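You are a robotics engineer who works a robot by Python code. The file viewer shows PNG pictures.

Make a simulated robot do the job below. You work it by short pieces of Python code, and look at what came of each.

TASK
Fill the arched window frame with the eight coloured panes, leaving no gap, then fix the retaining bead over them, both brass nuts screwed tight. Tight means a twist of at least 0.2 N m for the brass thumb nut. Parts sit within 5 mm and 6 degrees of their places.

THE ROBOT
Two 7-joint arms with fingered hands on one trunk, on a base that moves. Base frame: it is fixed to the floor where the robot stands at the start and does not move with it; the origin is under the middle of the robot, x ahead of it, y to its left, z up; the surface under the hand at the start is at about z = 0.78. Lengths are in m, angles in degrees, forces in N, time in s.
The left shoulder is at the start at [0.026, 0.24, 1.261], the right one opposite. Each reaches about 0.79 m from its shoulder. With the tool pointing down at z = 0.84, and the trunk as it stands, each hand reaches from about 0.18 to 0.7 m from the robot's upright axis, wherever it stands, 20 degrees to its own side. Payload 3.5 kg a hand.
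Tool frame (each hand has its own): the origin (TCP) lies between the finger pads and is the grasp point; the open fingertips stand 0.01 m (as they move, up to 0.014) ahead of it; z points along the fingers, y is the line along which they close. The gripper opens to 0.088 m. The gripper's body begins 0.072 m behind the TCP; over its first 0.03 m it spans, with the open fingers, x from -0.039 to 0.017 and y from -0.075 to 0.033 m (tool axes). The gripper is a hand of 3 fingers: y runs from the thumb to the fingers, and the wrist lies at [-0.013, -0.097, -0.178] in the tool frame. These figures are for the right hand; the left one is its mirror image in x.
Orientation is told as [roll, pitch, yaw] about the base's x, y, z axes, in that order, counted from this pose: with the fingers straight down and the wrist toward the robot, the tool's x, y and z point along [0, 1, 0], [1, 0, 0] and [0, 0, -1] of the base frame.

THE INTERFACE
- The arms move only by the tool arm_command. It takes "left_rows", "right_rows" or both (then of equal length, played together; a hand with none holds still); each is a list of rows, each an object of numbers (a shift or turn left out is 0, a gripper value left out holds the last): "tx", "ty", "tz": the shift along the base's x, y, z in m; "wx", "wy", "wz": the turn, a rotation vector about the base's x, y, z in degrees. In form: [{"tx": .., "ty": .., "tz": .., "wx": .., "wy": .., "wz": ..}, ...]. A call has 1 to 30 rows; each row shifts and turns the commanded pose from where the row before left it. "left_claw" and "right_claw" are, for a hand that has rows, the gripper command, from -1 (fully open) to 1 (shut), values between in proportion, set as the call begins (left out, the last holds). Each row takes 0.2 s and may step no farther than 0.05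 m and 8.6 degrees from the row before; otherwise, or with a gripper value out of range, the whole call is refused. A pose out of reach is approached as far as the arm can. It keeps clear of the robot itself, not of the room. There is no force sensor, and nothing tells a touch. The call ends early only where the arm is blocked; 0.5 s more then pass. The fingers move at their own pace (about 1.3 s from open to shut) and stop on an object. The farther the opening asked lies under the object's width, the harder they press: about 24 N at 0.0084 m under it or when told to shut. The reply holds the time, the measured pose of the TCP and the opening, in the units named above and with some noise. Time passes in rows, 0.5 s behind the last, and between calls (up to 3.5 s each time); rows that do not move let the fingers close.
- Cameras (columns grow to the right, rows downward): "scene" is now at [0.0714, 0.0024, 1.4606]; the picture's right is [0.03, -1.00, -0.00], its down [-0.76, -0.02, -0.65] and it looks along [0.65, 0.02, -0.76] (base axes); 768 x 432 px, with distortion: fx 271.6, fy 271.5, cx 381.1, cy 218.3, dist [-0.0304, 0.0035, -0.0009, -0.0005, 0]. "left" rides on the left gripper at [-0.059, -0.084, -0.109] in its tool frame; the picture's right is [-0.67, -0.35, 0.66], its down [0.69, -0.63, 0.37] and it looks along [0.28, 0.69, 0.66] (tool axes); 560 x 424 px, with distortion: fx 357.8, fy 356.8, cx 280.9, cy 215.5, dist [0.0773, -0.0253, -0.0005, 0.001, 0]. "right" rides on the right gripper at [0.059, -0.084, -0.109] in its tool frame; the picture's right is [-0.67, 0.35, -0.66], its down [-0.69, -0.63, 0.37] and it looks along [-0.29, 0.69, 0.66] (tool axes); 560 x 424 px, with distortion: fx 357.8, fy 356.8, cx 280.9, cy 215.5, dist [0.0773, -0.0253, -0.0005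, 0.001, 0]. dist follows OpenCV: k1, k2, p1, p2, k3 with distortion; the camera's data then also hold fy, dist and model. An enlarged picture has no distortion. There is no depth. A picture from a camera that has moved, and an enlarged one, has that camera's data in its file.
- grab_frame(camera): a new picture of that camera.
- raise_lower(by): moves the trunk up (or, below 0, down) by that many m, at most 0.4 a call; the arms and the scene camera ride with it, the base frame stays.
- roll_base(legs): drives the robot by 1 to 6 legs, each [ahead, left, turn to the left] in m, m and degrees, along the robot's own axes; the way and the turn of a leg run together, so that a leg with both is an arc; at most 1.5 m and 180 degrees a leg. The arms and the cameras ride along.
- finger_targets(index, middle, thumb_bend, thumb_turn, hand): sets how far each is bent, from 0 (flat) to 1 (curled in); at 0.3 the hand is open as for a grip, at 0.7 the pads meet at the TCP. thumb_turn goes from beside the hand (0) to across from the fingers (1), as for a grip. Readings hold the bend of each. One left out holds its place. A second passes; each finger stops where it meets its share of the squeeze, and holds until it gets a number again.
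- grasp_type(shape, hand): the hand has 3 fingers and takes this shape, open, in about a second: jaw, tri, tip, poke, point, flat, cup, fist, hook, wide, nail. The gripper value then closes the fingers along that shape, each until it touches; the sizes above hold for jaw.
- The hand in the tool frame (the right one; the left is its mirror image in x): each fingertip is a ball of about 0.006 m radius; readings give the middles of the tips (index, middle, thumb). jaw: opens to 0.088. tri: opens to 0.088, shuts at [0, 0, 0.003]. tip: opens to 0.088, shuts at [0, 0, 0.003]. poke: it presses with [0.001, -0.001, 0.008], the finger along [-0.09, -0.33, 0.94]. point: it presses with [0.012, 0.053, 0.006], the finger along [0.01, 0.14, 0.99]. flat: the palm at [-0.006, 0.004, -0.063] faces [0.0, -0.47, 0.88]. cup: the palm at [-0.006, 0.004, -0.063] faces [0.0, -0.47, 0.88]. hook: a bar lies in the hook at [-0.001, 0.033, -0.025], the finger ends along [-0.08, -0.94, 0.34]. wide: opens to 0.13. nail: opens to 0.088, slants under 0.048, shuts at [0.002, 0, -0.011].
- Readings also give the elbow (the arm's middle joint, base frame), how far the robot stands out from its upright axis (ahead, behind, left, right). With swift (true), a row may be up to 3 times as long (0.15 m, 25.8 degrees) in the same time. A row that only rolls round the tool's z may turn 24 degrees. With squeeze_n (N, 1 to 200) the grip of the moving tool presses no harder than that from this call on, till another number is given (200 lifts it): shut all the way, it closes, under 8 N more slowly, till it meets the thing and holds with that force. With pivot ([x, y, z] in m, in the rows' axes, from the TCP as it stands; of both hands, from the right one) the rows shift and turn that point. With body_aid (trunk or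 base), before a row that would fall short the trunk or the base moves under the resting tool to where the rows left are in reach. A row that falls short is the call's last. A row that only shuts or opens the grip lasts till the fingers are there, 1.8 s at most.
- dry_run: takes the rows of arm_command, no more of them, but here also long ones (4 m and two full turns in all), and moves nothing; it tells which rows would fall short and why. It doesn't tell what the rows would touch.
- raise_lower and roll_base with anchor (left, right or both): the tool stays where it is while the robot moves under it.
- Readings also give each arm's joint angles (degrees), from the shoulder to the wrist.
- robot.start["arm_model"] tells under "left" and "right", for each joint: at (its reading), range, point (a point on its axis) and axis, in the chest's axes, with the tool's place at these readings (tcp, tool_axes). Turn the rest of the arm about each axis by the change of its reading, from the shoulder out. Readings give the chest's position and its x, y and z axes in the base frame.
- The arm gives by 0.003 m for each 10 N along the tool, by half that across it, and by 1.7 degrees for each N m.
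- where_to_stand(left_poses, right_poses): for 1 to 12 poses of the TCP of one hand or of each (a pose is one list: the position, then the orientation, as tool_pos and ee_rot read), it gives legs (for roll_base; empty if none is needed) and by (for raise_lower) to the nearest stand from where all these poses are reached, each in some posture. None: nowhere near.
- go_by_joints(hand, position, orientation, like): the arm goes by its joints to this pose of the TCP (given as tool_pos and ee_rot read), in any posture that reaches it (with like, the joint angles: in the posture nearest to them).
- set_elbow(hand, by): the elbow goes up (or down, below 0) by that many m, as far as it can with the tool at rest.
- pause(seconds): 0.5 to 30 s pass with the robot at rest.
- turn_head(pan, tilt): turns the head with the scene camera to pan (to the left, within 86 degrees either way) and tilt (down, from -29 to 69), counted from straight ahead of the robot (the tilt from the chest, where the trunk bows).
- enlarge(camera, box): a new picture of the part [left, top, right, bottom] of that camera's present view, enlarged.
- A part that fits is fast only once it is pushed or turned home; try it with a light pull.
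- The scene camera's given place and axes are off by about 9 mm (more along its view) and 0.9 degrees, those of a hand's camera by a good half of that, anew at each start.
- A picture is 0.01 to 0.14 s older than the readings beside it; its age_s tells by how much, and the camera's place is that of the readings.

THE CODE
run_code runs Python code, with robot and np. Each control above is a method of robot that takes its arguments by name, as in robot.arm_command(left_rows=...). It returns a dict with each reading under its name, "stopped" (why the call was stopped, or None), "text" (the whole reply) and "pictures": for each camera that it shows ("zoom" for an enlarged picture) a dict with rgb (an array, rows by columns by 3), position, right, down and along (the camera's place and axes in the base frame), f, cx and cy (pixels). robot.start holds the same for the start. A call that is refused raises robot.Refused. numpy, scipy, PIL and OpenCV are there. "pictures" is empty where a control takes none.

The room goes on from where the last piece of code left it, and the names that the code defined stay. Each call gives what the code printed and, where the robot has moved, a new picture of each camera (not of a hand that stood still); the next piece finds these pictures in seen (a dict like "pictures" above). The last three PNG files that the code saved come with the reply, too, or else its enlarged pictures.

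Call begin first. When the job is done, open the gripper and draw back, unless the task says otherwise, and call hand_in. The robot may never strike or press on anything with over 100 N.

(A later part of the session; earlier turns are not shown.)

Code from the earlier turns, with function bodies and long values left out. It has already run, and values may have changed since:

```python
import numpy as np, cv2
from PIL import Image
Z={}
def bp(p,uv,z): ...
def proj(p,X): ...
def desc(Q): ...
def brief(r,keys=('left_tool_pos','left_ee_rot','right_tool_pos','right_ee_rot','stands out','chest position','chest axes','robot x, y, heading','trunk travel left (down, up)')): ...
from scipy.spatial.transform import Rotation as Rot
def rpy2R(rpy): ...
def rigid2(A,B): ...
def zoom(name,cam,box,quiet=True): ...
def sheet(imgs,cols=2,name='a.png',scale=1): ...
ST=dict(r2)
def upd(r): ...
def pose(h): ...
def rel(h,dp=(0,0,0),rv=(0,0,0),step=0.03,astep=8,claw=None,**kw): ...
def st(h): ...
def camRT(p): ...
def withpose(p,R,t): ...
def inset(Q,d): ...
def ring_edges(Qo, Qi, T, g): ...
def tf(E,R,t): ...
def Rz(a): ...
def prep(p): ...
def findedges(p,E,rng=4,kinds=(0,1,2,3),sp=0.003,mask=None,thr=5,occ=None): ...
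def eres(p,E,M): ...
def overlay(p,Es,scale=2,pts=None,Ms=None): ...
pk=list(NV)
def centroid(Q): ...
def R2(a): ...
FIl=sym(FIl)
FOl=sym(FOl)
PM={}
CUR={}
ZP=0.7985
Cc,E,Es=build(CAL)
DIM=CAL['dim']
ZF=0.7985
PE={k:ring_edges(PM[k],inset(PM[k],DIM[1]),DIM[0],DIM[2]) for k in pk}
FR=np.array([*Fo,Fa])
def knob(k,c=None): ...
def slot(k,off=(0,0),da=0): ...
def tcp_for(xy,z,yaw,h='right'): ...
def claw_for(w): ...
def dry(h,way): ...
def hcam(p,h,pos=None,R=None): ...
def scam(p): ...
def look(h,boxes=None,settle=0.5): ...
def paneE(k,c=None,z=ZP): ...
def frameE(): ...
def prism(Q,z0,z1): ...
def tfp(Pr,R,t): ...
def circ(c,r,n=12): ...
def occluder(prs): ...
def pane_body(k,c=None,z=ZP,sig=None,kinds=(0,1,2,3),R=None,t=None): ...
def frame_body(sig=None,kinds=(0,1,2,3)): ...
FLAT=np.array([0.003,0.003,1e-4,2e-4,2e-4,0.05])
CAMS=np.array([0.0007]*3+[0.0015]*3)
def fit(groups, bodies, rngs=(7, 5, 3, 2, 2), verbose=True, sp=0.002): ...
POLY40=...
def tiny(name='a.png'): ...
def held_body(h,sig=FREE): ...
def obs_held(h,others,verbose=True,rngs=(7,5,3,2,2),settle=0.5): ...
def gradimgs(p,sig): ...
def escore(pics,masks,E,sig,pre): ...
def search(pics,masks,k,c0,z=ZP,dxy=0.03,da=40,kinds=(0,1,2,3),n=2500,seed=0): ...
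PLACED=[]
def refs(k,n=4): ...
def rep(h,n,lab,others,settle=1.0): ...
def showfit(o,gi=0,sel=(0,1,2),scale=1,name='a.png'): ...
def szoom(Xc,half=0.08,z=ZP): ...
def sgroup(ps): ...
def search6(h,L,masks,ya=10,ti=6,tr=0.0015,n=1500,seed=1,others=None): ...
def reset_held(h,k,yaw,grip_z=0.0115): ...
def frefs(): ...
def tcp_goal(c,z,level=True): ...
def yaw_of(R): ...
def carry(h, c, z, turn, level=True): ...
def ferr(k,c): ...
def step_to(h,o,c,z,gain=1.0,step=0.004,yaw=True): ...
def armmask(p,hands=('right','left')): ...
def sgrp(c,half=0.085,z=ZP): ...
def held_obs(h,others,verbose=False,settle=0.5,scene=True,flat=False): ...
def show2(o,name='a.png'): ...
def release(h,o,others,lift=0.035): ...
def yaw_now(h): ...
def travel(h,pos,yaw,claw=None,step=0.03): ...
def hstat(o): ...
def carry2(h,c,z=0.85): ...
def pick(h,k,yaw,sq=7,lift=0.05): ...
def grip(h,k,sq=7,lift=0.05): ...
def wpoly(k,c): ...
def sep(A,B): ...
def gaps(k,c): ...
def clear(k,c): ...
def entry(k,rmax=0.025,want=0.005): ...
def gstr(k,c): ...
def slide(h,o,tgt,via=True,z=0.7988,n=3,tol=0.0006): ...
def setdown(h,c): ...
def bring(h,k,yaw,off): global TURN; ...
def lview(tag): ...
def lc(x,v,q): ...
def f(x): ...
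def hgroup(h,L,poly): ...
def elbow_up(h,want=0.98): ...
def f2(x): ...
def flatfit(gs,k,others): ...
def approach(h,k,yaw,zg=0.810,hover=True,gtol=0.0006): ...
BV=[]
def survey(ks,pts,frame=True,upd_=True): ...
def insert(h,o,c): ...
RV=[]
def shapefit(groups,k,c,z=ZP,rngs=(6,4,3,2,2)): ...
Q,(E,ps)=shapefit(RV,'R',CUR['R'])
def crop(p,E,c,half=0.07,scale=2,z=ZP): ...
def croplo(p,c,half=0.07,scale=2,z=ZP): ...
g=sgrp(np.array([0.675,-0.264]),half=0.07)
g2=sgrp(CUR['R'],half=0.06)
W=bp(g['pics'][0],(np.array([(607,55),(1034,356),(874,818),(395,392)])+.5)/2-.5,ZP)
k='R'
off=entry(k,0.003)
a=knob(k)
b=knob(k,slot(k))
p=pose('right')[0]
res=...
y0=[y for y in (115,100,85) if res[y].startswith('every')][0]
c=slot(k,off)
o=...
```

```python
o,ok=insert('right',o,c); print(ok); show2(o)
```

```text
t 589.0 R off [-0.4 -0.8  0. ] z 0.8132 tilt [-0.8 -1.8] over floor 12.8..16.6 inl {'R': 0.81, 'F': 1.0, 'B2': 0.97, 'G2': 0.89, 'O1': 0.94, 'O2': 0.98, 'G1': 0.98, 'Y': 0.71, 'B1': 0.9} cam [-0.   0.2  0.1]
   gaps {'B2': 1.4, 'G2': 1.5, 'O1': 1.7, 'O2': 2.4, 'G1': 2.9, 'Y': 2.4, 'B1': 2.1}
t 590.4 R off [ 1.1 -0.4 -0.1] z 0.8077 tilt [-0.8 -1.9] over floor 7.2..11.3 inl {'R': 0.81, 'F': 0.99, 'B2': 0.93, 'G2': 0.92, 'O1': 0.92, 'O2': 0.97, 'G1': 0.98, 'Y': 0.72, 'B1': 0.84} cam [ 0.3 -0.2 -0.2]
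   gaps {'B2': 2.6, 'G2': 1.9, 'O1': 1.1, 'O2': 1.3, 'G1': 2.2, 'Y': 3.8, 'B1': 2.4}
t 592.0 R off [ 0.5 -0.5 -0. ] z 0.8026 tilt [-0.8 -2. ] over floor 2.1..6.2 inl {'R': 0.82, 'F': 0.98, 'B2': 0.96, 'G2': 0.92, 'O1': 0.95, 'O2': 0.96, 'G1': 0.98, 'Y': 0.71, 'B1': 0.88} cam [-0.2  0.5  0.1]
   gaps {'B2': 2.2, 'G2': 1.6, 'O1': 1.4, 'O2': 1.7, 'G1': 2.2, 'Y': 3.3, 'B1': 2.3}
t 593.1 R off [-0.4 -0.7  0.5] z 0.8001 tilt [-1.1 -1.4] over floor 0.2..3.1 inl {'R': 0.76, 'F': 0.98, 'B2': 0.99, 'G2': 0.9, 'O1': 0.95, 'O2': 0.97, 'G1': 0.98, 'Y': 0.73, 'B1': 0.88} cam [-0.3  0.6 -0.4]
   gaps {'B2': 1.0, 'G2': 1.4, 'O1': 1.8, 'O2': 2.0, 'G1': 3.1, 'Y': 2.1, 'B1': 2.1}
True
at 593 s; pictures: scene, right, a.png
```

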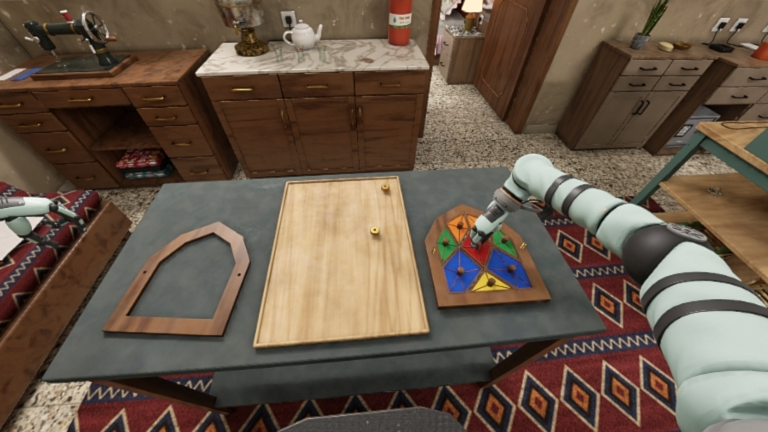

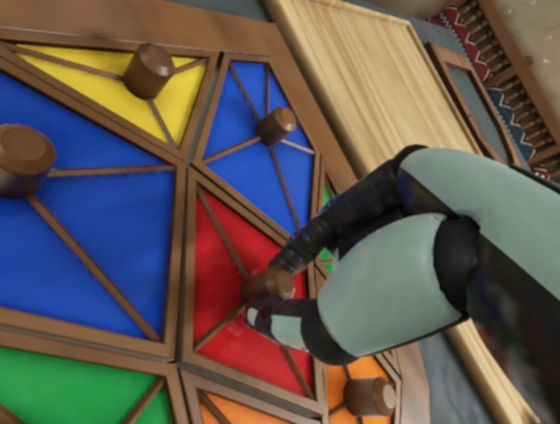

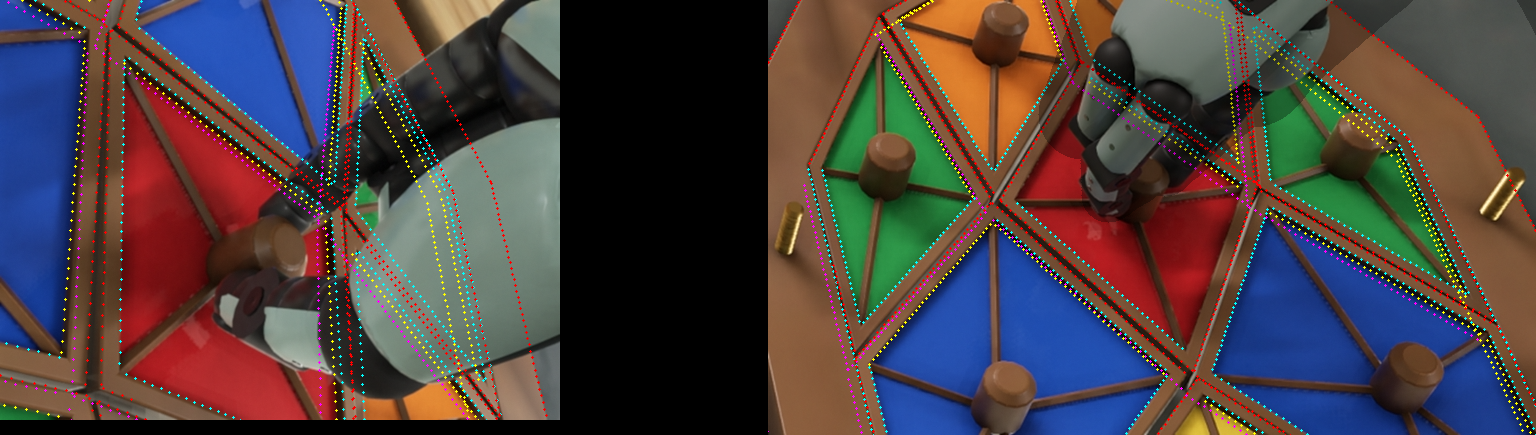

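```python
step_to('right',o,slot(k,(0,-0.0002)),0.7985,step=0.002); o=held_obs('right',frefs()); hstat(o)
o=release('right',o,frefs()); PLACED.append(k); print(gstr(k,CUR[k]))
k='Y'; PLACED.remove('Y')
def refs(k,n=4):
    c=CUR[k][:2]; ks=sorted([j for j in pk if j!=k],key=lambda j:np.linalg.norm(CUR[j][:2]-c))[:n]
    out=[pane_body(j,kinds=(0,2,3) if j in PLACED else (0,1,2,3)) for j in ks]
    return out+([frame_body()] if c[1]<-0.12 else [])
o=pick('right',k,140,lift=0); hstat(o)
o=slide('right',o,(-0.0002,0.0),via=False,n=2)
o=release('right',o,frefs()); PLACED.append(k); show2(o)
```

```text
t 594.3 R off [-0.6 -0.6 -0.2] z 0.7987 tilt [-0.2 -0.1] over floor 0.1..0.4 inl {'R': 0.73, 'F': 0.99, 'B2': 0.99, 'G2': 0.91, 'O1': 0.92, 'O2': 0.99, 'G1': 0.98, 'Y': 0.72, 'B1': 0.87} cam [ 0.2  0.5 -0.5]
released; moved [ 0.   0.2 -0.1]
t 598.6 R off [-0.6 -0.4 -0.3] z 0.7986 tilt [ 0.2 -0.2] over floor 0.0..0.3 inl {'R': 0.76, 'F': 0.99, 'B2': 0.98, 'G2': 0.92, 'O1': 0.97, 'O2': 0.99, 'G1': 0.97, 'Y': 0.79, 'B1': 0.92} cam [ 0.1 -0.7  0.3]
{'B2': 1.6, 'G2': 2.1, 'O1': 1.9, 'O2': 2.3, 'G1': 2.7, 'Y': 2.8, 'B1': 1.4}
right t 600.9 [0.5717, -0.2706, 0.8747] [-0.3, -0.1, 140.0] w 0.0392 el [0.4107, -0.4651, 1.1117] q [57.9, 70.0, -60.1, 90.1, 151.8, -107.3, -74.6]
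  appr 0 inl 0.56 d [  1.   -1.3 -31.5] cam [ 0.  -0.  -0.3]
  appr 1 inl 0.85 d [  1.7  -0.6 -11.2] cam [-1.2 -0.5 -1.3]
  appr 2 inl 0.82 d [ 0.5 -0.2  0.7] cam [-0.1  0.2 -0.4]
right t 608.1 [0.5697, -0.2705, 0.8096] [-0.1, -0.2, 140.0] w 0.0117 el [0.4112, -0.4494, 1.0745] q [52.4, 63.7, -60.0, 83.4, 144.4, -103.7, -80.8]
gripped: moved [ 0.9  1.  -0.3] tilt 2.6 {'Y': 0.77, 'B2': 0.88, 'B1': 0.88, 'R': 0.84, 'F': 0.89}
t 608.1 Y off [ 0.1 -1.8 -0.4] z 0.7977 tilt [-1.1 -2.4] over floor -2.6..1.0 inl {'Y': 0.77, 'B2': 0.88, 'B1': 0.88, 'R': 0.84, 'F': 0.89} cam [0.6 0.1 0.8]
t 609.2 Y off [ 0.  -0.7 -0.1] z 0.7993 tilt [-0.5 -1. ] over floor 0.0..1.6 inl {'Y': 0.85, 'F': 0.92, 'B2': 0.87, 'G1': 0.96, 'B1': 0.88, 'R': 0.98} cam [-0.5  0.2 -0.7]
   gaps {'w': 0.6, 'B2': 1.3, 'B1': 2.2, 'R': 1.8}
t 610.0 Y off [ 0.3 -0.2 -0.4] z 0.7980 tilt [-2.  -3.6] over floor -3.6..2.1 inl {'Y': 0.71, 'F': 0.91, 'B2': 0.88, 'G1': 0.96, 'B1': 0.88, 'R': 0.98} cam [ 0.5 -0.2  0.3]
   gaps {'w': 0.6, 'B2': 1.3, 'B1': 1.4, 'R': 1.4}
released; moved [-0.6  0.7  0.4]
t 614.0 Y off [-0.3  0.6 -0. ] z 0.7988 tilt [0.6 0.2] over floor -0.2..1.1 inl {'Y': 0.8, 'F': 0.94, 'B2': 0.76, 'G1': 1.0, 'B1': 0.88, 'R': 0.72} cam [ 0.4  0.7 -0.3]
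at 614 s; pictures: scene, right, a.png
```

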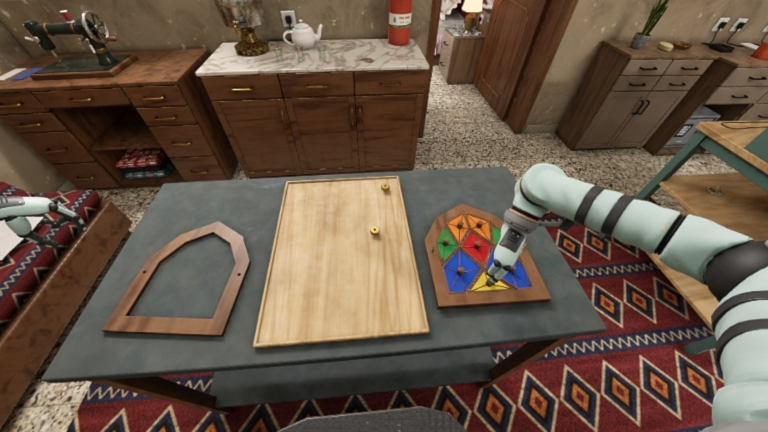

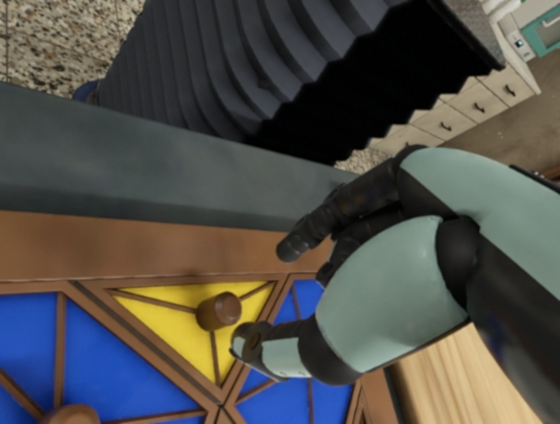

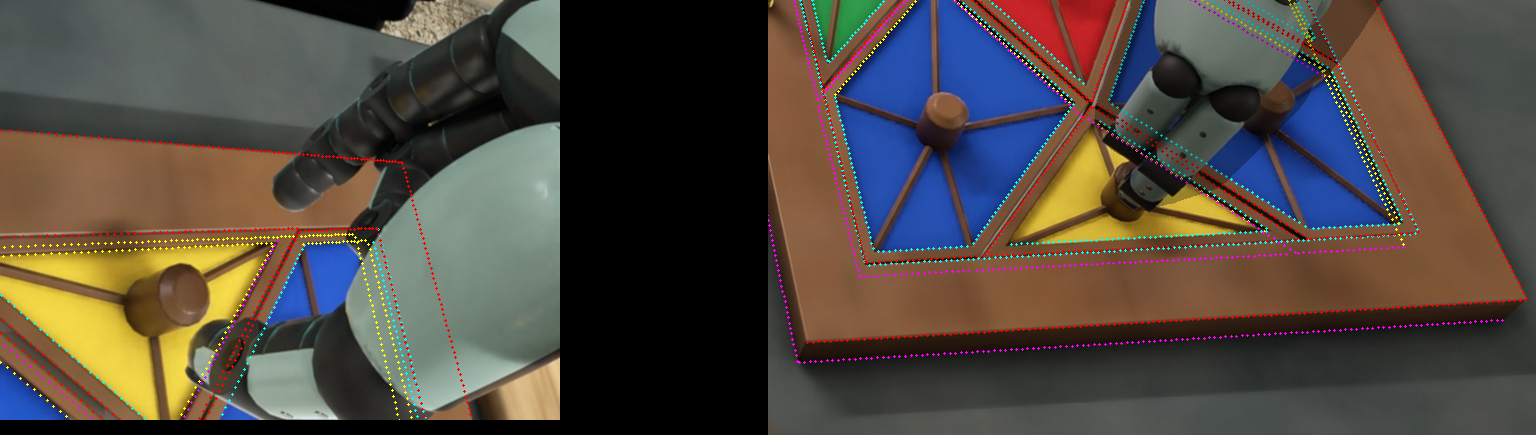

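```python
rel('right',(0,0,0.04),step=0.015)
SV=[]
def studw(s_): return np.array([*(FR[:2]+R2(FR[2])@[0.1137,s_*0.1173])])
for s_,y_ in ((-1,90),(-1,10),(1,10),(1,100)):
    xy=studw(s_); Rr=rpy2R([0,0,y_]); p_=np.array([*xy,0.875])+Rr@np.array([-0.02,-0.02,0])
    travel('right',p_,y_); g=hgroup('right',look('right'),POLY40)
    o=fit([g],frefs(),verbose=False); q=o['G'][0]['pics'][2]; u=proj(q,[[*xy,0.81]])[0]
    uf=proj(hcam(robot.grab_frame(camera='right')['pictures']['right'],'right'),[[*xy,0.81]])[0]
    zz=hcam(zoom('tmp','right',[uf[0]-60,uf[1]-45,uf[0]+60,uf[1]+45]),'right'); d=o['G'][0]['d']; dR=o['G'][0]['dR']; R_,t_=camRT(zz)
    SV.append((s_,withpose(zz,dR@R_,g['pivot']+dR@(t_-g['pivot'])+d[:3]))); print((d[:3]*1e3).round(1),o['B']['F']['inl'])
def cyl(c,r,z0,z1,n=24): return np.array([[*p,z] for z in(z0,z1) for p in circ(c,r,n)])
def dots(p,Xs,scale=1,col=(255,0,0)):
    im=cv2.resize(np.ascontiguousarray(p['rgb']),None,fx=scale,fy=scale,interpolation=cv2.INTER_CUBIC)
    for u in proj(p,Xs):
        if abs(u).max()<5000: cv2.circle(im,tuple(int(round(x)) for x in (u+0.5)*scale-0.5),1,col,-1)
    return im
sheet([dots(q,cyl(studw(s_),0.003,ZF,0.8211)) for s_,q in SV],2,'s.png')
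travel('right',[0.62,-0.42,0.98],45)
o=survey(PLACED,[((0.73,-0.26),0.11),((0.61,-0.27),0.11)])
Image.fromarray(szoom([0.67,-0.265],0.15)['rgb']).resize((1536,870),Image.BICUBIC).save('t.png')
```

```text
[-0.4  0.3  0.4] 0.7064220183486238
[ 0.1  0.3 -0.5] 1.0
[-0.  -0.7 -0.5] 1.0
[0.1 0.  0.5] 0.8518518518518519
B2 off [-0.4 -0.8 -0.1] inl 0.97
G2 off [ 0.  -0.4 -0.1] inl 0.90
O1 off [ 0.3 -0.5  0.1] inl 1.00
O2 off [ 0.9 -0.7 -0.1] inl 1.00
G1 off [ 0.7 -0.  -0. ] inl 1.00
B1 off [0.4 0.3 0.3] inl 0.88
R off [-0.8 -0.7  0. ] inl 0.81
Y off [ 0.1  1.  -0. ] inl 0.82
cam [ 0.1 -0.2  0. ] [ 0.18 -0.04  0.04] F 0.9559819413092551
at 629 s; pictures: scene, right, s.png, t.png
```

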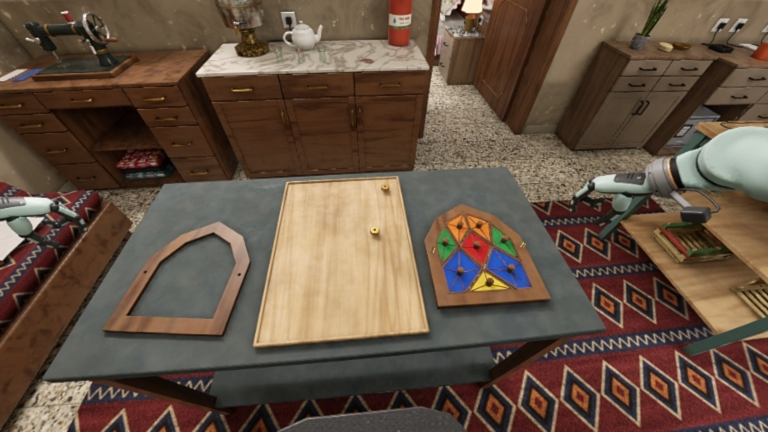

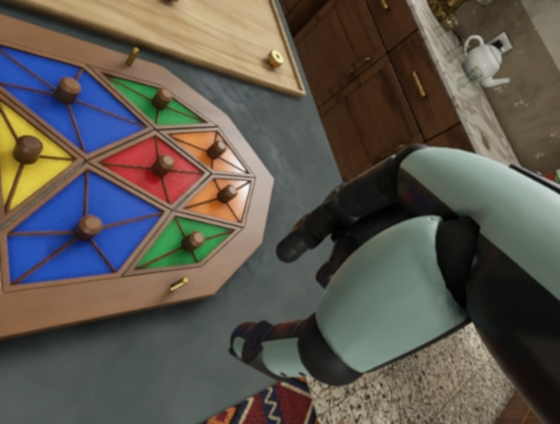

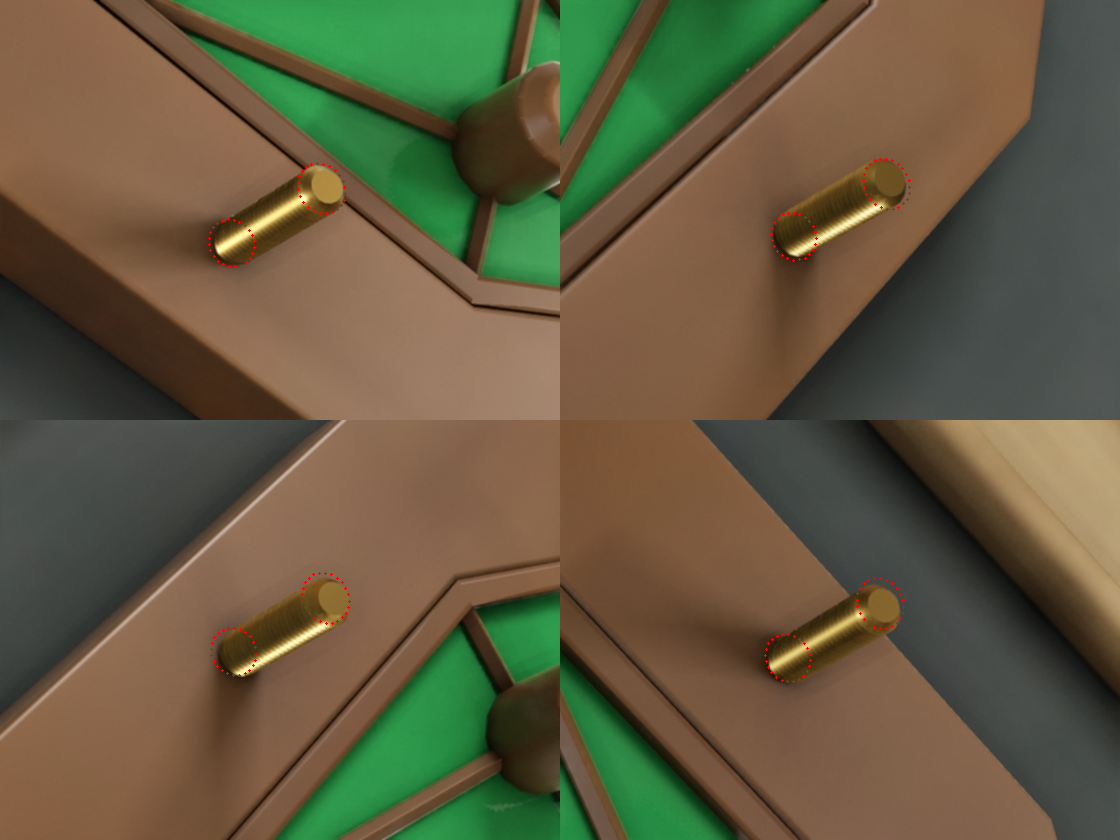

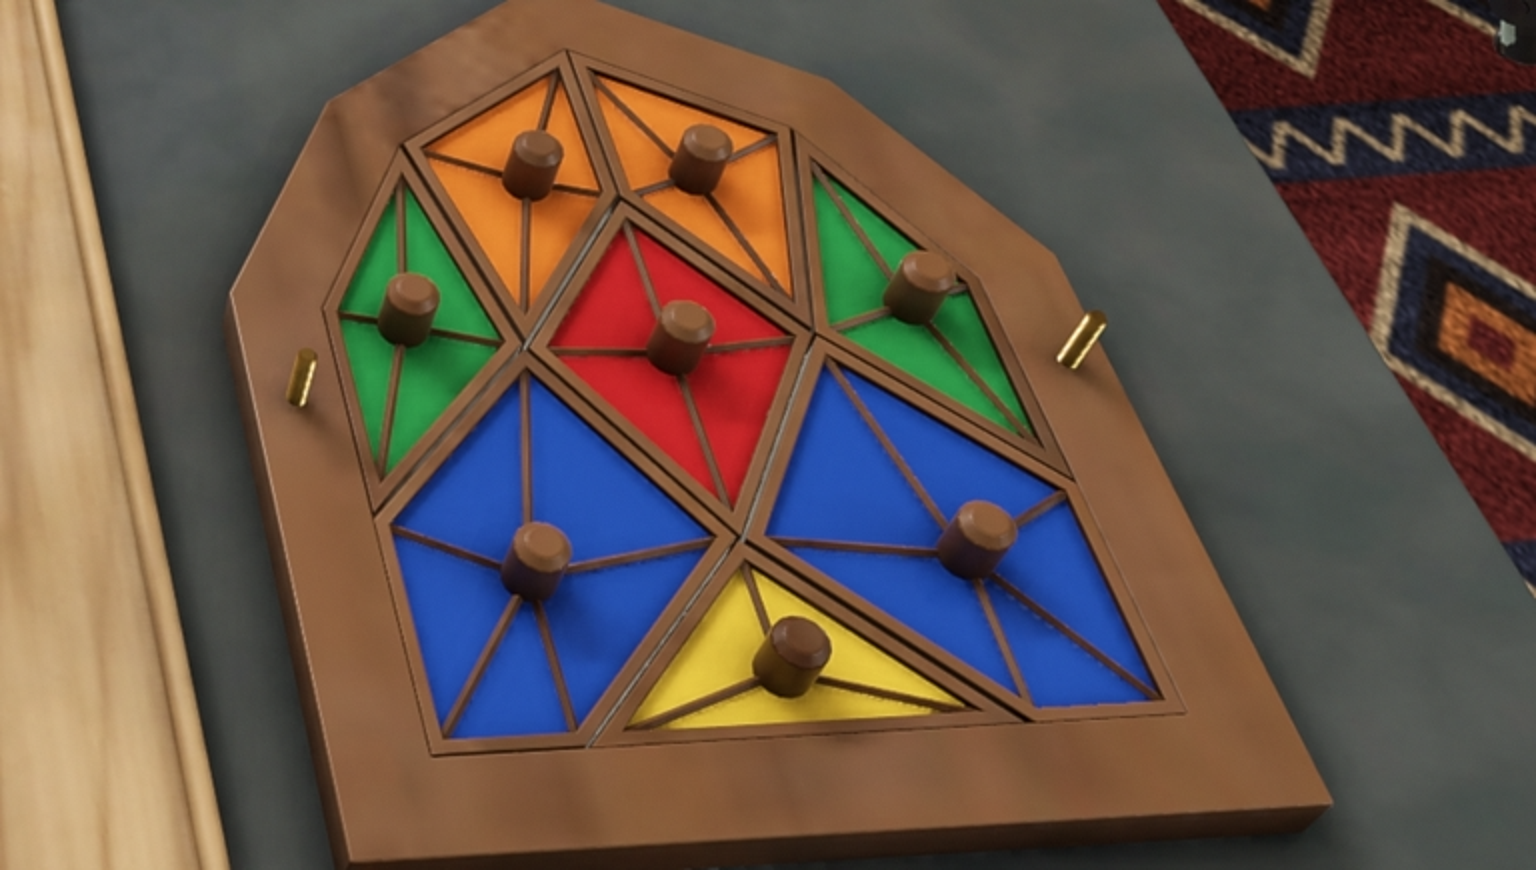

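```python
gb=[sgrp(np.array([0.55,0.44]),half=0.13,z=0.79),sgrp(np.array([0.68,0.44]),half=0.12,z=0.79)]
GB=dict(pics=[x['pics'][0] for x in gb],masks=[x['masks'][0] for x in gb],pivot=np.array([0.6,0.44,0.79]),sig=gb[0]['sig'])
p=scam(Z['s1_bead']); W=bp(p,[(110,393),(534,401),(522,23)],0.7895)[:,:2]
th,t,e=rigid2(FOl[[0,1,4]],W); print(np.degrees(th),t,e)
groups=[GB]+BV
def bmk(x):
    E=tf(ring_edges(inset(FOl,x[5]),inset(FIl,x[6]),x[4],x[4]),Rz(x[2]*1000),np.array([x[0],x[1],x[3]])); ps=[]
    for gi,g in enumerate(groups):
        d=x[7+6*gi:13+6*gi]; dR=Rot.from_rotvec(d[3:]).as_matrix()
        for p,m in zip(g['pics'],g['masks']):
            prep(p); R,t=camRT(p); ps.append((withpose(p,dR@R,g['pivot']+dR@(t-g['pivot'])+d[:3]),m))
    return E,ps
x=np.r_[t,np.degrees(th)/1000,0.7895,0.008,0,0.005,np.zeros(6*len(groups))]
sg=np.r_[[0.01,0.01,0.01,0.003,0.003,0.003,0.003],np.concatenate([g['sig'] for g in groups])]; x0=x.copy()
for rng in (8,6,5,4,3,2,2):
    E,ps=bmk(x); Ms=[findedges(p,E,rng=rng,mask=m,sp=0.003) for p,m in ps]
    def f(x):
        E,ps=bmk(x); return np.concatenate([eres(p,E,M) for (p,_),M in zip(ps,Ms) if M is not None])
    r0=f(x); J=np.stack([(f(x+1e-6*np.eye(len(x))[i])-r0)/1e-6 for i in range(len(x))],1); dx=np.zeros(len(x)); Pw=(2/sg)**2
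    for _ in range(10):
        W_=1/(1+((r0+J@dx)/(0.25*rng+.2))**2); dx=-np.linalg.solve((J.T*W_)@J+np.diag(Pw),(J.T*W_)@r0+Pw*(x-x0))
    x+=dx
print(x[:7]*1e3,(abs(f(x))<0.8).mean(),(x[7:].reshape(-1,6)[:,:3]*1e3).round(1)); BX=x.copy()
E,ps=bmk(x); Rb=Rz(x[2]*1000); tb=np.array([x[0],x[1],x[3]])
holes=np.vstack([np.c_[circ((0.1137,s_*0.1172),0.004,24),np.zeros(24)] for s_ in(1,-1)])@Rb.T+tb
ims=[]
for i in (0,3,4,7):
    q=dict(ps[i][0]); q['rgb']=overlay(q,[E],scale=1); ims.append(dots(q,holes,col=(0,255,0)))
sheet(ims,2,'s.png')
```

```text
-1.789042619042547 [0.4972 0.4422] 0.0014279433175080685
[497.4889 444.0683  -2.014  790.1395   9.3818   0.171    5.509 ] 1.0 [[-0.2  0.2  0.1]
 [ 0.5 -0.1  0.2]
 [-0.4 -0.1  0. ]
 [ 0.1  0.1 -0.4]]
at 629 s; pictures: s.png
```

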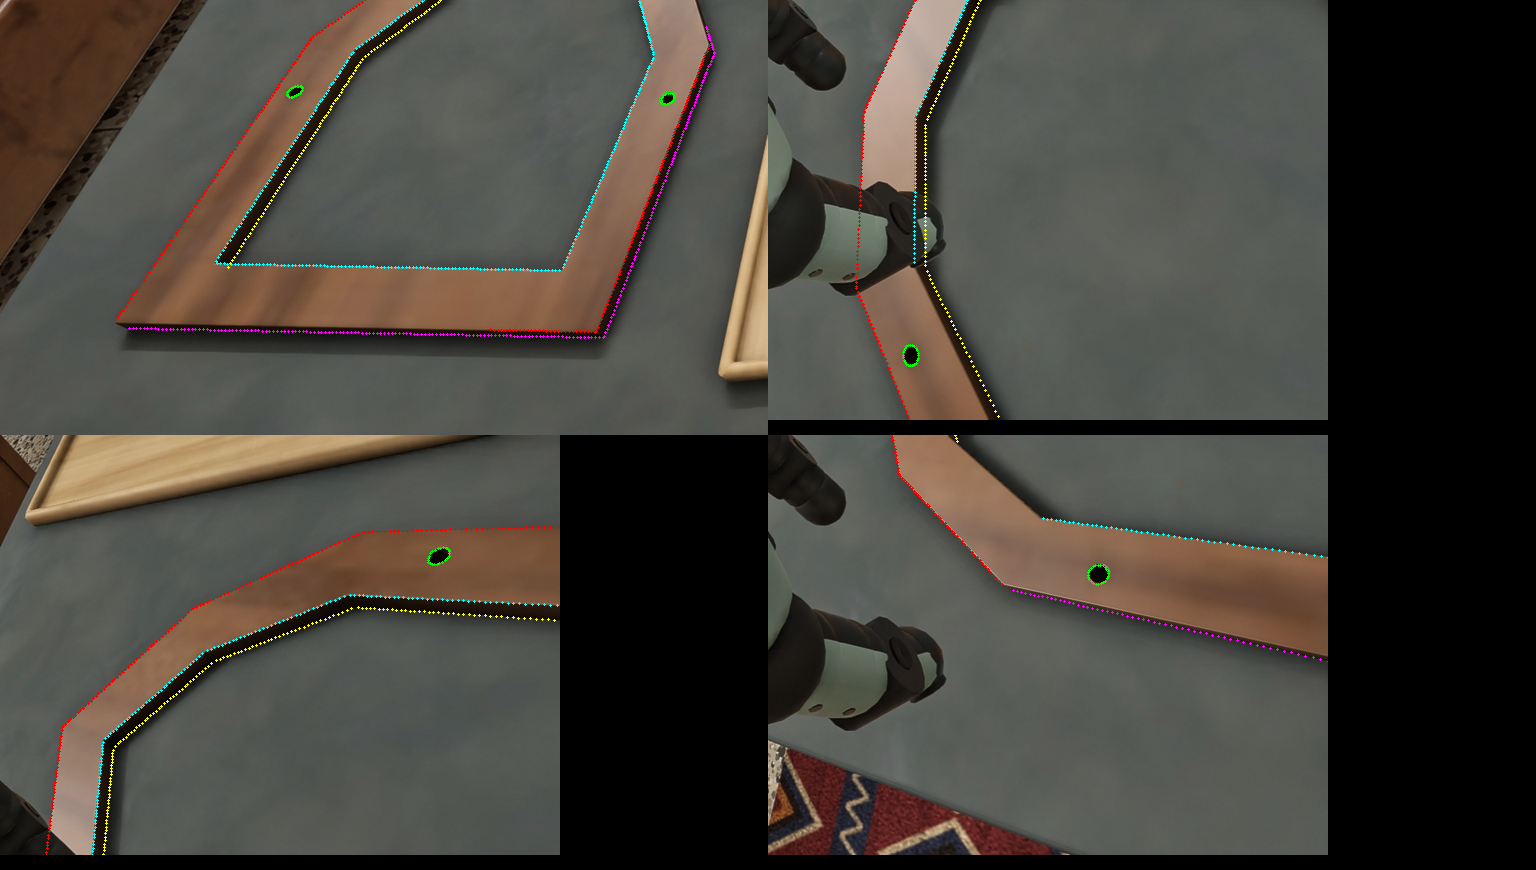

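```python
BO=inset(FOl,BX[5]); BI=inset(FIl,BX[6]); BT=0.009
def area(Q): return abs(0.5*np.sum(Q[:,0]*np.roll(Q[:,1],-1)-Q[:,1]*np.roll(Q[:,0],-1)))
print('COM',(centroid(BO)*area(BO)-centroid(BI)*area(BI))/(area(BO)-area(BI)),area(BO)-area(BI),BO[0],BI[0])
BE=ring_edges(BO,BI,BT,BT); BEAD=dict(R=Rz(BX[2]*1000),t=np.array([BX[0],BX[1],BX[3]]))
def bead_body(sig=None,kinds=(0,1,2,3)):
    quads=[prism(np.array([BI[i],BI[(i+1)%7],BO[(i+1)%7],BO[i]]),-BT,0) for i in range(7)]
    return dict(name='bead',E=BE,R=BEAD['R'],t=BEAD['t'],sig=sig,kinds=kinds,solid=quads,always=[])
for h in('left','right'): upd(robot.grasp_type(shape='jaw',hand=h))
bx,by,hd=ST['robot x, y, heading']; print(bx,by,hd)
def rob(a,l): return np.array([bx,by])+R2(hd)@[a,l]
travel('right',[*rob(0.50,-0.135),0.93],88,claw=claw_for(0.05)); st('right')
travel('left',[0.62,0.40,0.95],-55); travel('left',[*rob(0.50,0.135),0.93],-92,claw=claw_for(0.05)); st('left')
print(robot.dry_run(left_rows=[{'tz':-0.14,'ty':-0.02}],right_rows=[{'tz':-0.14,'ty':0.02}])['text'])
print(ST['stands out'],ST['left_fingertips'],ST['right_fingertips'])
upd(robot.turn_head(pan=45,tilt=50))
```

```text
COM [0.1019 0.    ] 0.028404365498138934 [-0.0269  0.1296] [0.0055 0.0971]
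0.1394 0.0002 4.0
right t 633.6 [0.6469, -0.0979, 0.9299] [0.4, 0.2, 87.6] w 0.0498 el [0.4562, -0.4073, 1.1035] q [66.3, 56.9, -55.9, 95.2, 121.8, -72.7, -19.8]
left t 637.5 [0.6265, 0.1698, 0.9332] [-0.4, 0.1, -91.6] w 0.0502 el [0.4072, 0.4286, 1.0731] q [60.7, 50.2, -44.3, 89.9, 126.8, -90.5, -25.7]
every row is in reach
left fingertips at the last pose, as now bent (base frame): [[0.621, 0.119, 0.79], [0.635, 0.119, 0.79], [0.628, 0.181, 0.79]]
right fingertips at the last pose, as now bent (base frame): [[0.643, -0.049, 0.787], [0.657, -0.049, 0.787], [0.646, -0.111, 0.787]]
[0.58, 0.256, 0.486, 0.499] [[-0.0052, 0.03, 0.0026], [0.0095, 0.0312, 0.0034], [-0.0007, -0.03, 0.0037]] [[0.0049, 0.0313, 0.0025], [-0.0091, 0.0312, 0.0033], [-0.0007, -0.0315, 0.0028]]
at 639 s; pictures: scene, right, left
```

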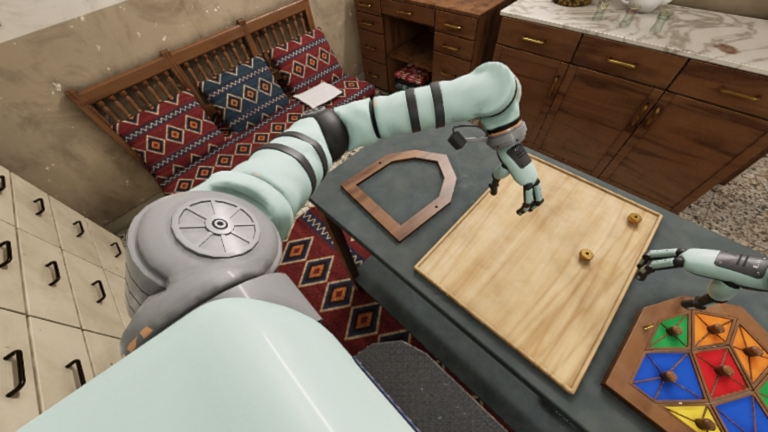

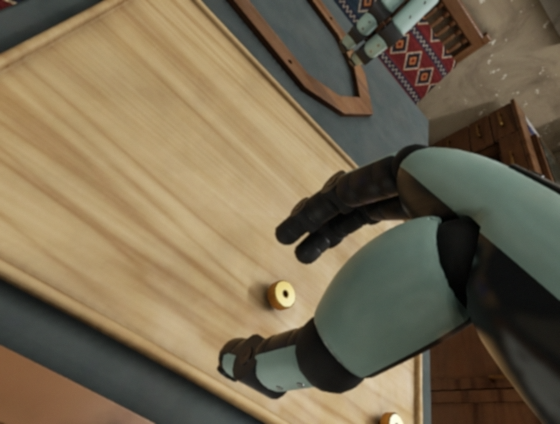

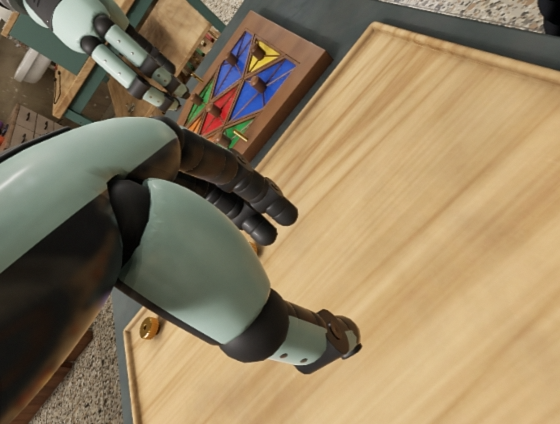

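```python
r=upd(robot.turn_head(pan=84,tilt=45)); pl=r['pictures']['scene']
r=upd(robot.turn_head(pan=-84,tilt=45)); pr_=r['pictures']['scene']
def floorline(p,pts):
    return dots(scam(p),np.array(pts),scale=1,col=(0,255,0))
def rect(l0,l1): 
    P=[(a,l) for a in(-0.28,0.23) for l in np.arange(l0,l1,0.01)]+[(a,l) for l in(l0,l1) for a in np.arange(-0.28,0.23,0.01)]
    return [[*rob(a,l),0] for a,l in P]
sheet([floorline(pl,rect(0.1,0.76)),floorline(pr_,rect(-0.58,-0.1))],2,'s.png')
upd(robot.turn_head(pan=0,tilt=45))
```

```text
Traceback (most recent call last):
  File "code89", line 2, in <module>
    r=upd(robot.turn_head(pan=84,tilt=45)); pl=r['pictures']['scene']
                                               ~~~~~~~~~~~~~^^^^^^^^^
KeyError: 'scene'
at 640 s; pictures: scene
```

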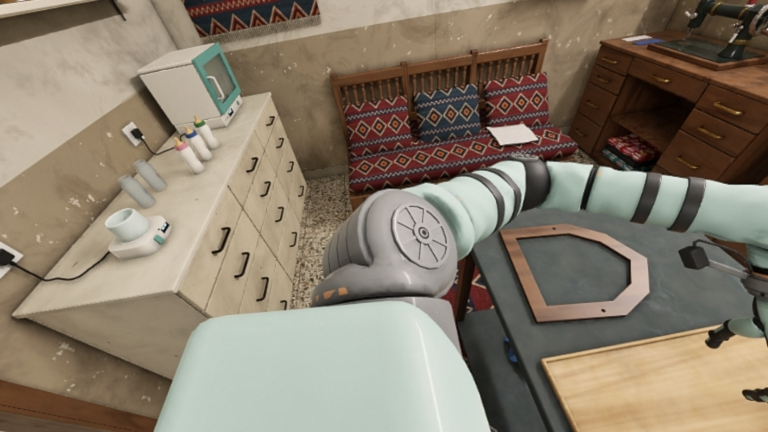

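```python
pl=scam(seen['scene'])
print('drawer floor',bp(pl,[(305,185),(298,250),(291,305)],0.0))
for z in (0.75,0.85,0.95): print('top',z,bp(pl,[(178,293),(270,93),(12,316)],z)[:,:2].ravel())
print('sofa',bp(pl,[(352,205)],0.1),bp(pl,[(352,192)],0.4))
def rect(l0,l1): 
    P=[(a,l) for a in(-0.28,0.23) for l in np.arange(l0,l1,0.01)]+[(a,l) for l in(l0,l1) for a in np.arange(-0.28,0.23,0.01)]
    return np.array([[*rob(a,l),0] for a,l in P])
upd(robot.turn_head(pan=-84,tilt=45)); pr_=scam(robot.grab_frame(camera='scene')['pictures']['scene'])
sheet([dots(pl,rect(0.1,0.76),col=(0,255,0)),dots(pr_,rect(-0.58,-0.1),col=(0,255,0))],2,'s.png')
upd(robot.turn_head(pan=0,tilt=45))
```

```text
drawer floor [[-0.5631  1.9899  0.    ]
 [-0.494   1.2594  0.    ]
 [-0.4632  0.8519  0.    ]]
top 0.75 [-0.4565  0.5052 -0.5936  2.1119 -1.003   0.479 ]
top 0.85 [-0.3509  0.4378 -0.4661  1.7881 -0.8101  0.4158]
top 0.95 [-0.2453  0.3704 -0.3386  1.4643 -0.6173  0.3526]
sofa [[-0.11    1.5373  0.1   ]] [[-0.04    1.3084  0.4   ]]
at 645 s; pictures: scene, s.png
```

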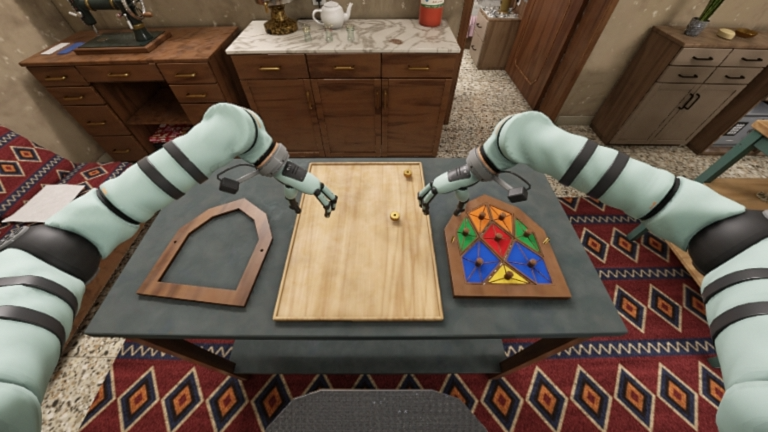

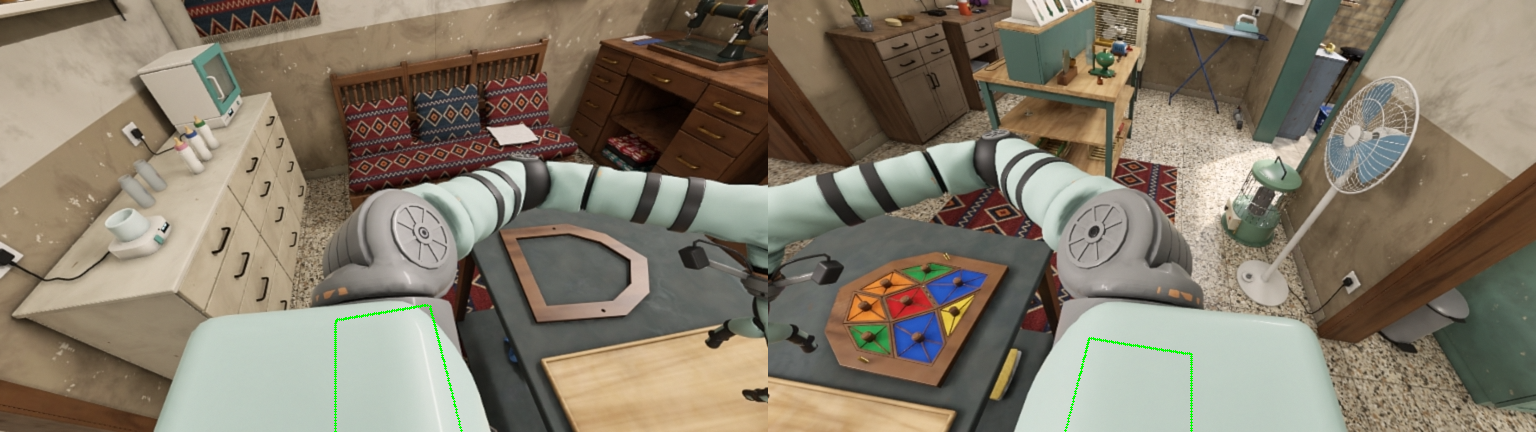

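```python
r=upd(robot.roll_base(legs=[[0,0.407,0]])); brief(r); upd(robot.pause(seconds=1.0)); st('left'); st('right')
POLY50=np.array([(212,358),(225,335),(298,316),(316,275),(300,270),(286,255),(268,232),(300,190),(400,141),(570,136),(570,430),(470,330),(350,398),(275,400),(222,380)],float)
def both_groups(poly,settle=0.5,big=1):
    gs=[]
    for h in('right','left'):
        g=hgroup(h,look(h,settle=settle if h=='right' else 0),poly); g['sig']=CAMS*big; gs.append(g)
    return gs
def scene_group(pts,z,big=1):
    gb=[sgrp(np.array(p_),half=hf,z=z) for p_,hf in pts]
    return dict(pics=[x['pics'][0] for x in gb],masks=[x['masks'][0] for x in gb],pivot=np.array([*pts[0][0],z]),sig=gb[0]['sig']*big)
gs=both_groups(POLY50,big=4)+[scene_group([((0.55,0.44),0.13),((0.68,0.44),0.12)],0.79,big=3)]
o=fit(gs,[bead_body()],rngs=(12,9,6,4,3,2,2))
E=[o['B']['bead']['E']]
sheet([overlay(o['G'][0]['pics'][1],E,1),overlay(o['G'][1]['pics'][1],E,1),overlay(o['G'][2]['pics'][0],E,1),overlay(o['G'][2]['pics'][1],E,1)],2,'s.png')
```

```text
stopped: None t 648.1
  left_tool_pos [0.6034, 0.5673, 0.9331]
  left_ee_rot [-0.5, -0.1, -91.7]
  right_tool_pos [0.6209, 0.2981, 0.9305]
  right_ee_rot [0.4, 0.1, 87.4]
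  stands out [0.579, 0.256, 0.485, 0.5]
  chest position [0.1234, 0.3981, 1.1667]
  chest axes [[0.9897, 0.0617, -0.1288], [-0.062, 0.9981, 0.0018], [0.1287, 0.0062, 0.9917]]
  robot x, y, heading [0.1105, 0.3961, 3.6]
  trunk travel left (down, up) [-0.238, 0.217]
left t 649.1 [0.6023, 0.5675, 0.9321] [-0.5, -0.2, -91.7] w 0.0502 el [0.3808, 0.8285, 1.0706] q [60.6, 50.1, -44.2, 89.8, 126.7, -90.4, -25.7]
right t 649.1 [0.6208, 0.2988, 0.9303] [0.3, 0.0, 87.5] w 0.0498 el [0.4315, -0.0074, 1.1051] q [65.9, 56.6, -56.0, 95.0, 121.5, -72.4, -20.1]
  bead n=2958 inl=0.95 
  cam0 d mm [-0.2  0.6 -1. ] deg [ 0.01 -0.07 -0.11]
  cam1 d mm [-0.6  0.8 -0.7] deg [-0.19 -0.14 -0.02]
  cam2 d mm [-0.   0.1 -0.3] deg [-0.02 -0.01  0.01]
at 650 s; pictures: scene, right, left, s.png
```

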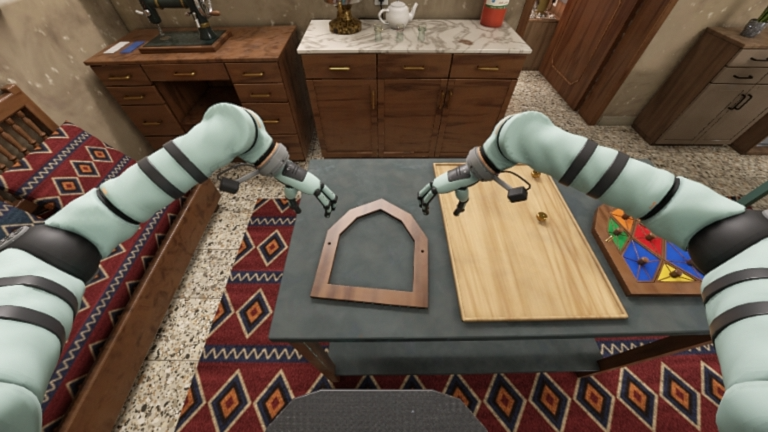

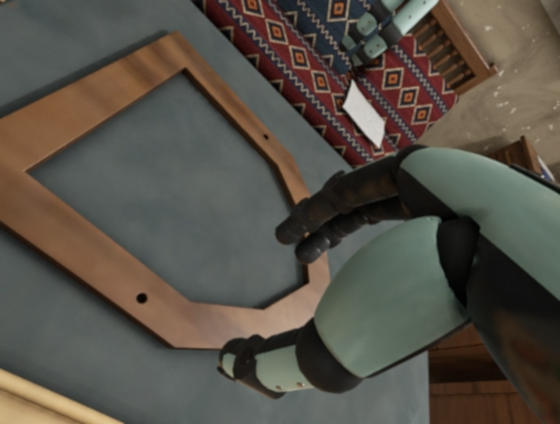

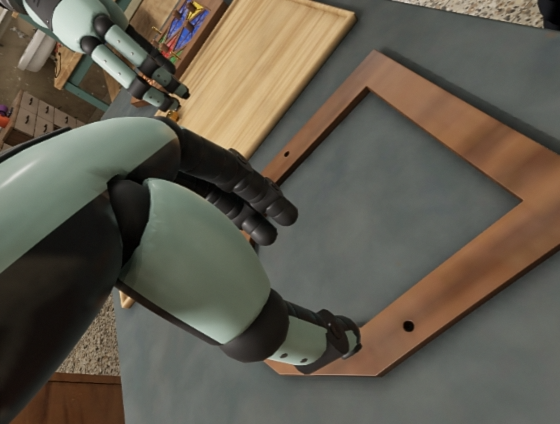

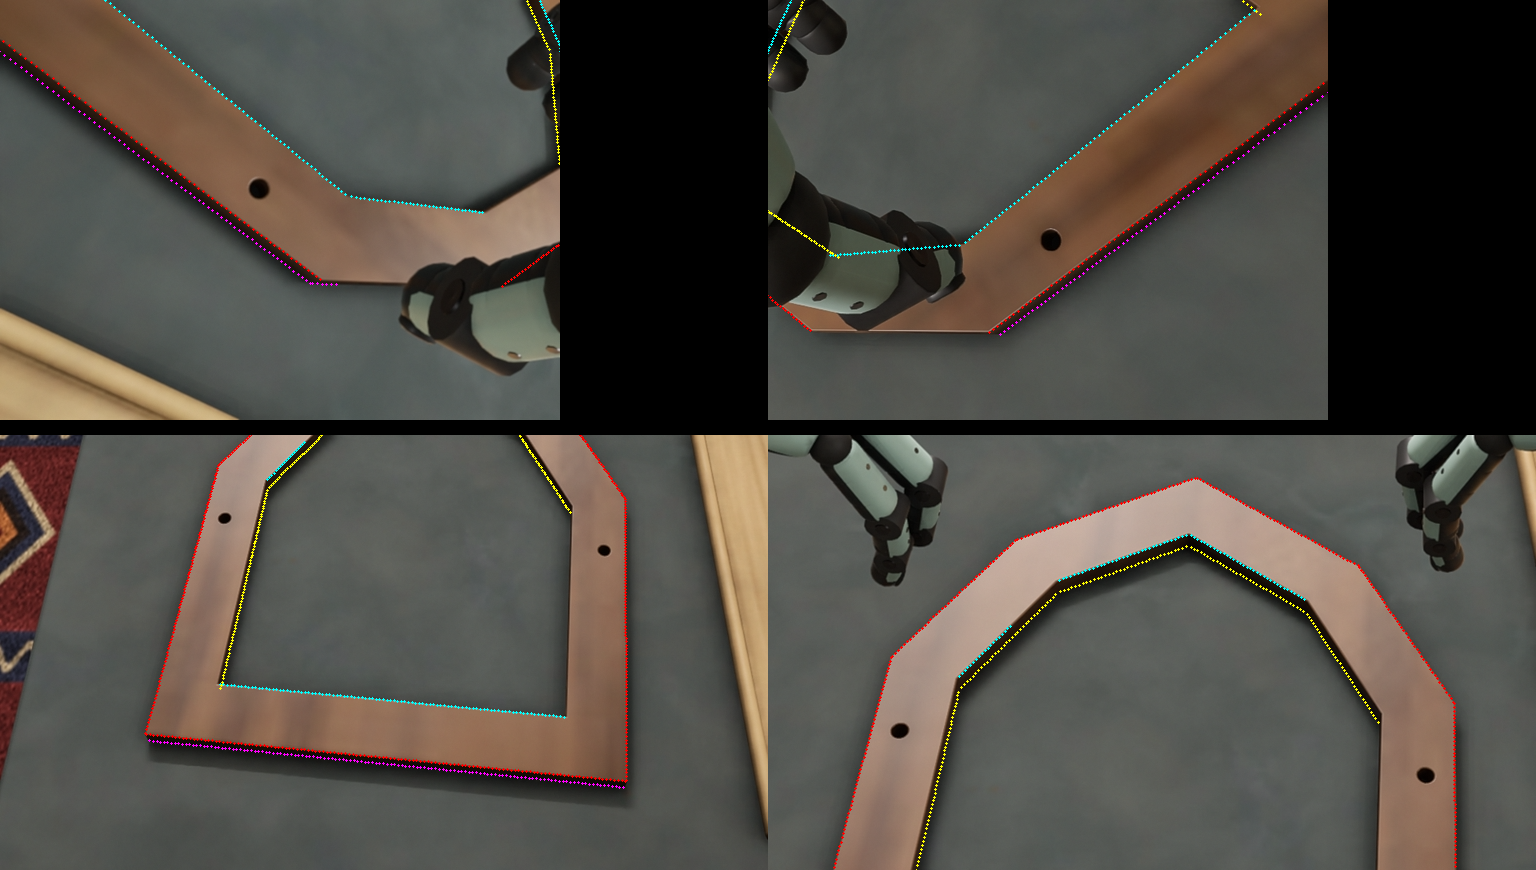

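```python
def both(dR_,dL,rvR=(0,0,0),rvL=(0,0,0),step=0.01,astep=3,**kw):
    n=int(max(1,*[np.ceil(np.linalg.norm(d)/step) for d in(dR_,dL)],*[np.ceil(np.linalg.norm(d)/astep) for d in(rvR,rvL)]))
    mk=lambda d,rv:[dict(tx=float(d[0]/n),ty=float(d[1]/n),tz=float(d[2]/n),wx=float(rv[0]/n),wy=float(rv[1]/n),wz=float(rv[2]/n))]*n
    r=upd(robot.arm_command(right_rows=mk(dR_,rvR),left_rows=mk(dL,rvL),**kw))
    if r['stopped']: print('STOPPED',r['stopped']); raise RuntimeError('stopped')
    return r
byaw=BX[2]*1000
def gtarget(h,z):
    s_=-1 if h=='right' else 1
    return np.array([*(BEAD['t'][:2]+R2(byaw)@[0.101,s_*0.1134]),z]),rpy2R([0,0,byaw-s_*90])
def hands_err(o,z):
    out=[]
    for gi,h in enumerate(('right','left')):
        p,R=gtarget(h,z); G=o['G'][gi]; Rt=G['dR']@pose(h)[1]
        out+=[(p-G['pos'],Rot.from_matrix(R@Rt.T).as_rotvec(degrees=True))]
    return out
for z,stp in ((0.825,0.02),(0.799,0.006),(0.7935,0.003)):
    (a,ra),(b,rb)=hands_err(o,z); both(a,b,ra,rb,step=stp)
    o=fit(both_groups(POLY50),[bead_body()],verbose=False)
    print(z,'inl %.2f'%o['B']['bead']['inl'],[((d*1e3).round(1),rv.round(1)) for d,rv in hands_err(o,z)],[(G['d'][:3]*1e3).round(1) for G in o['G']])
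def tipsw(o,gi,h): return o['G'][gi]['pos']+np.array(ST[h+'_fingertips'])@(o['G'][gi]['dR']@pose(h)[1]).T
for gi,h in enumerate(('right','left')): print(h,((tipsw(o,gi,h)-BEAD['t'])@BEAD['R']*1e3).round(1))
E=[o['B']['bead']['E']]
sheet([overlay(o['G'][1]['pics'][2],E,1,pts=tipsw(o,1,'left')),overlay(o['G'][0]['pics'][2],E,1,pts=tipsw(o,0,'right'))],2,'s.png')
```

```text
0.825 inl 0.79 [(array([ 0.6,  0.5, -0.7]), array([0. , 0.1, 0.2])), (array([ 0.9, -0.3,  0.3]), array([-0.4, -0.2, -0.2]))] [array([ 0.7,  0.2, -0.7]), array([ 0.1,  1.2, -0.7])]
0.799 inl 0.66 [(array([-1.7, -1.3, -0.1]), array([0. , 0.1, 0.1])), (array([-0.7,  0. , -2.5]), array([0.2, 0.1, 0.3]))] [array([ 0.8,  0.9, -0.6]), array([-0.4,  0.1, -0. ])]
0.7935 inl 0.64 [(array([ 0.8, -0.9, -0.3]), array([ 0. , -0. , -0.5])), (array([-0.6,  0.2, -0.4]), array([0.2, 0. , 0.2]))] [array([-0.3,  0.8, -0.6]), array([-0.6,  0.4, -0.3])]
right [[  95.   -81.3    1.1]
 [ 109.   -81.3    0.3]
 [ 101.1 -144.     0.9]]
left [[ 96.3  83.2   1.3]
 [111.   81.9   0.5]
 [101.  143.2   0. ]]
at 656 s; pictures: scene, right, left, s.png
```

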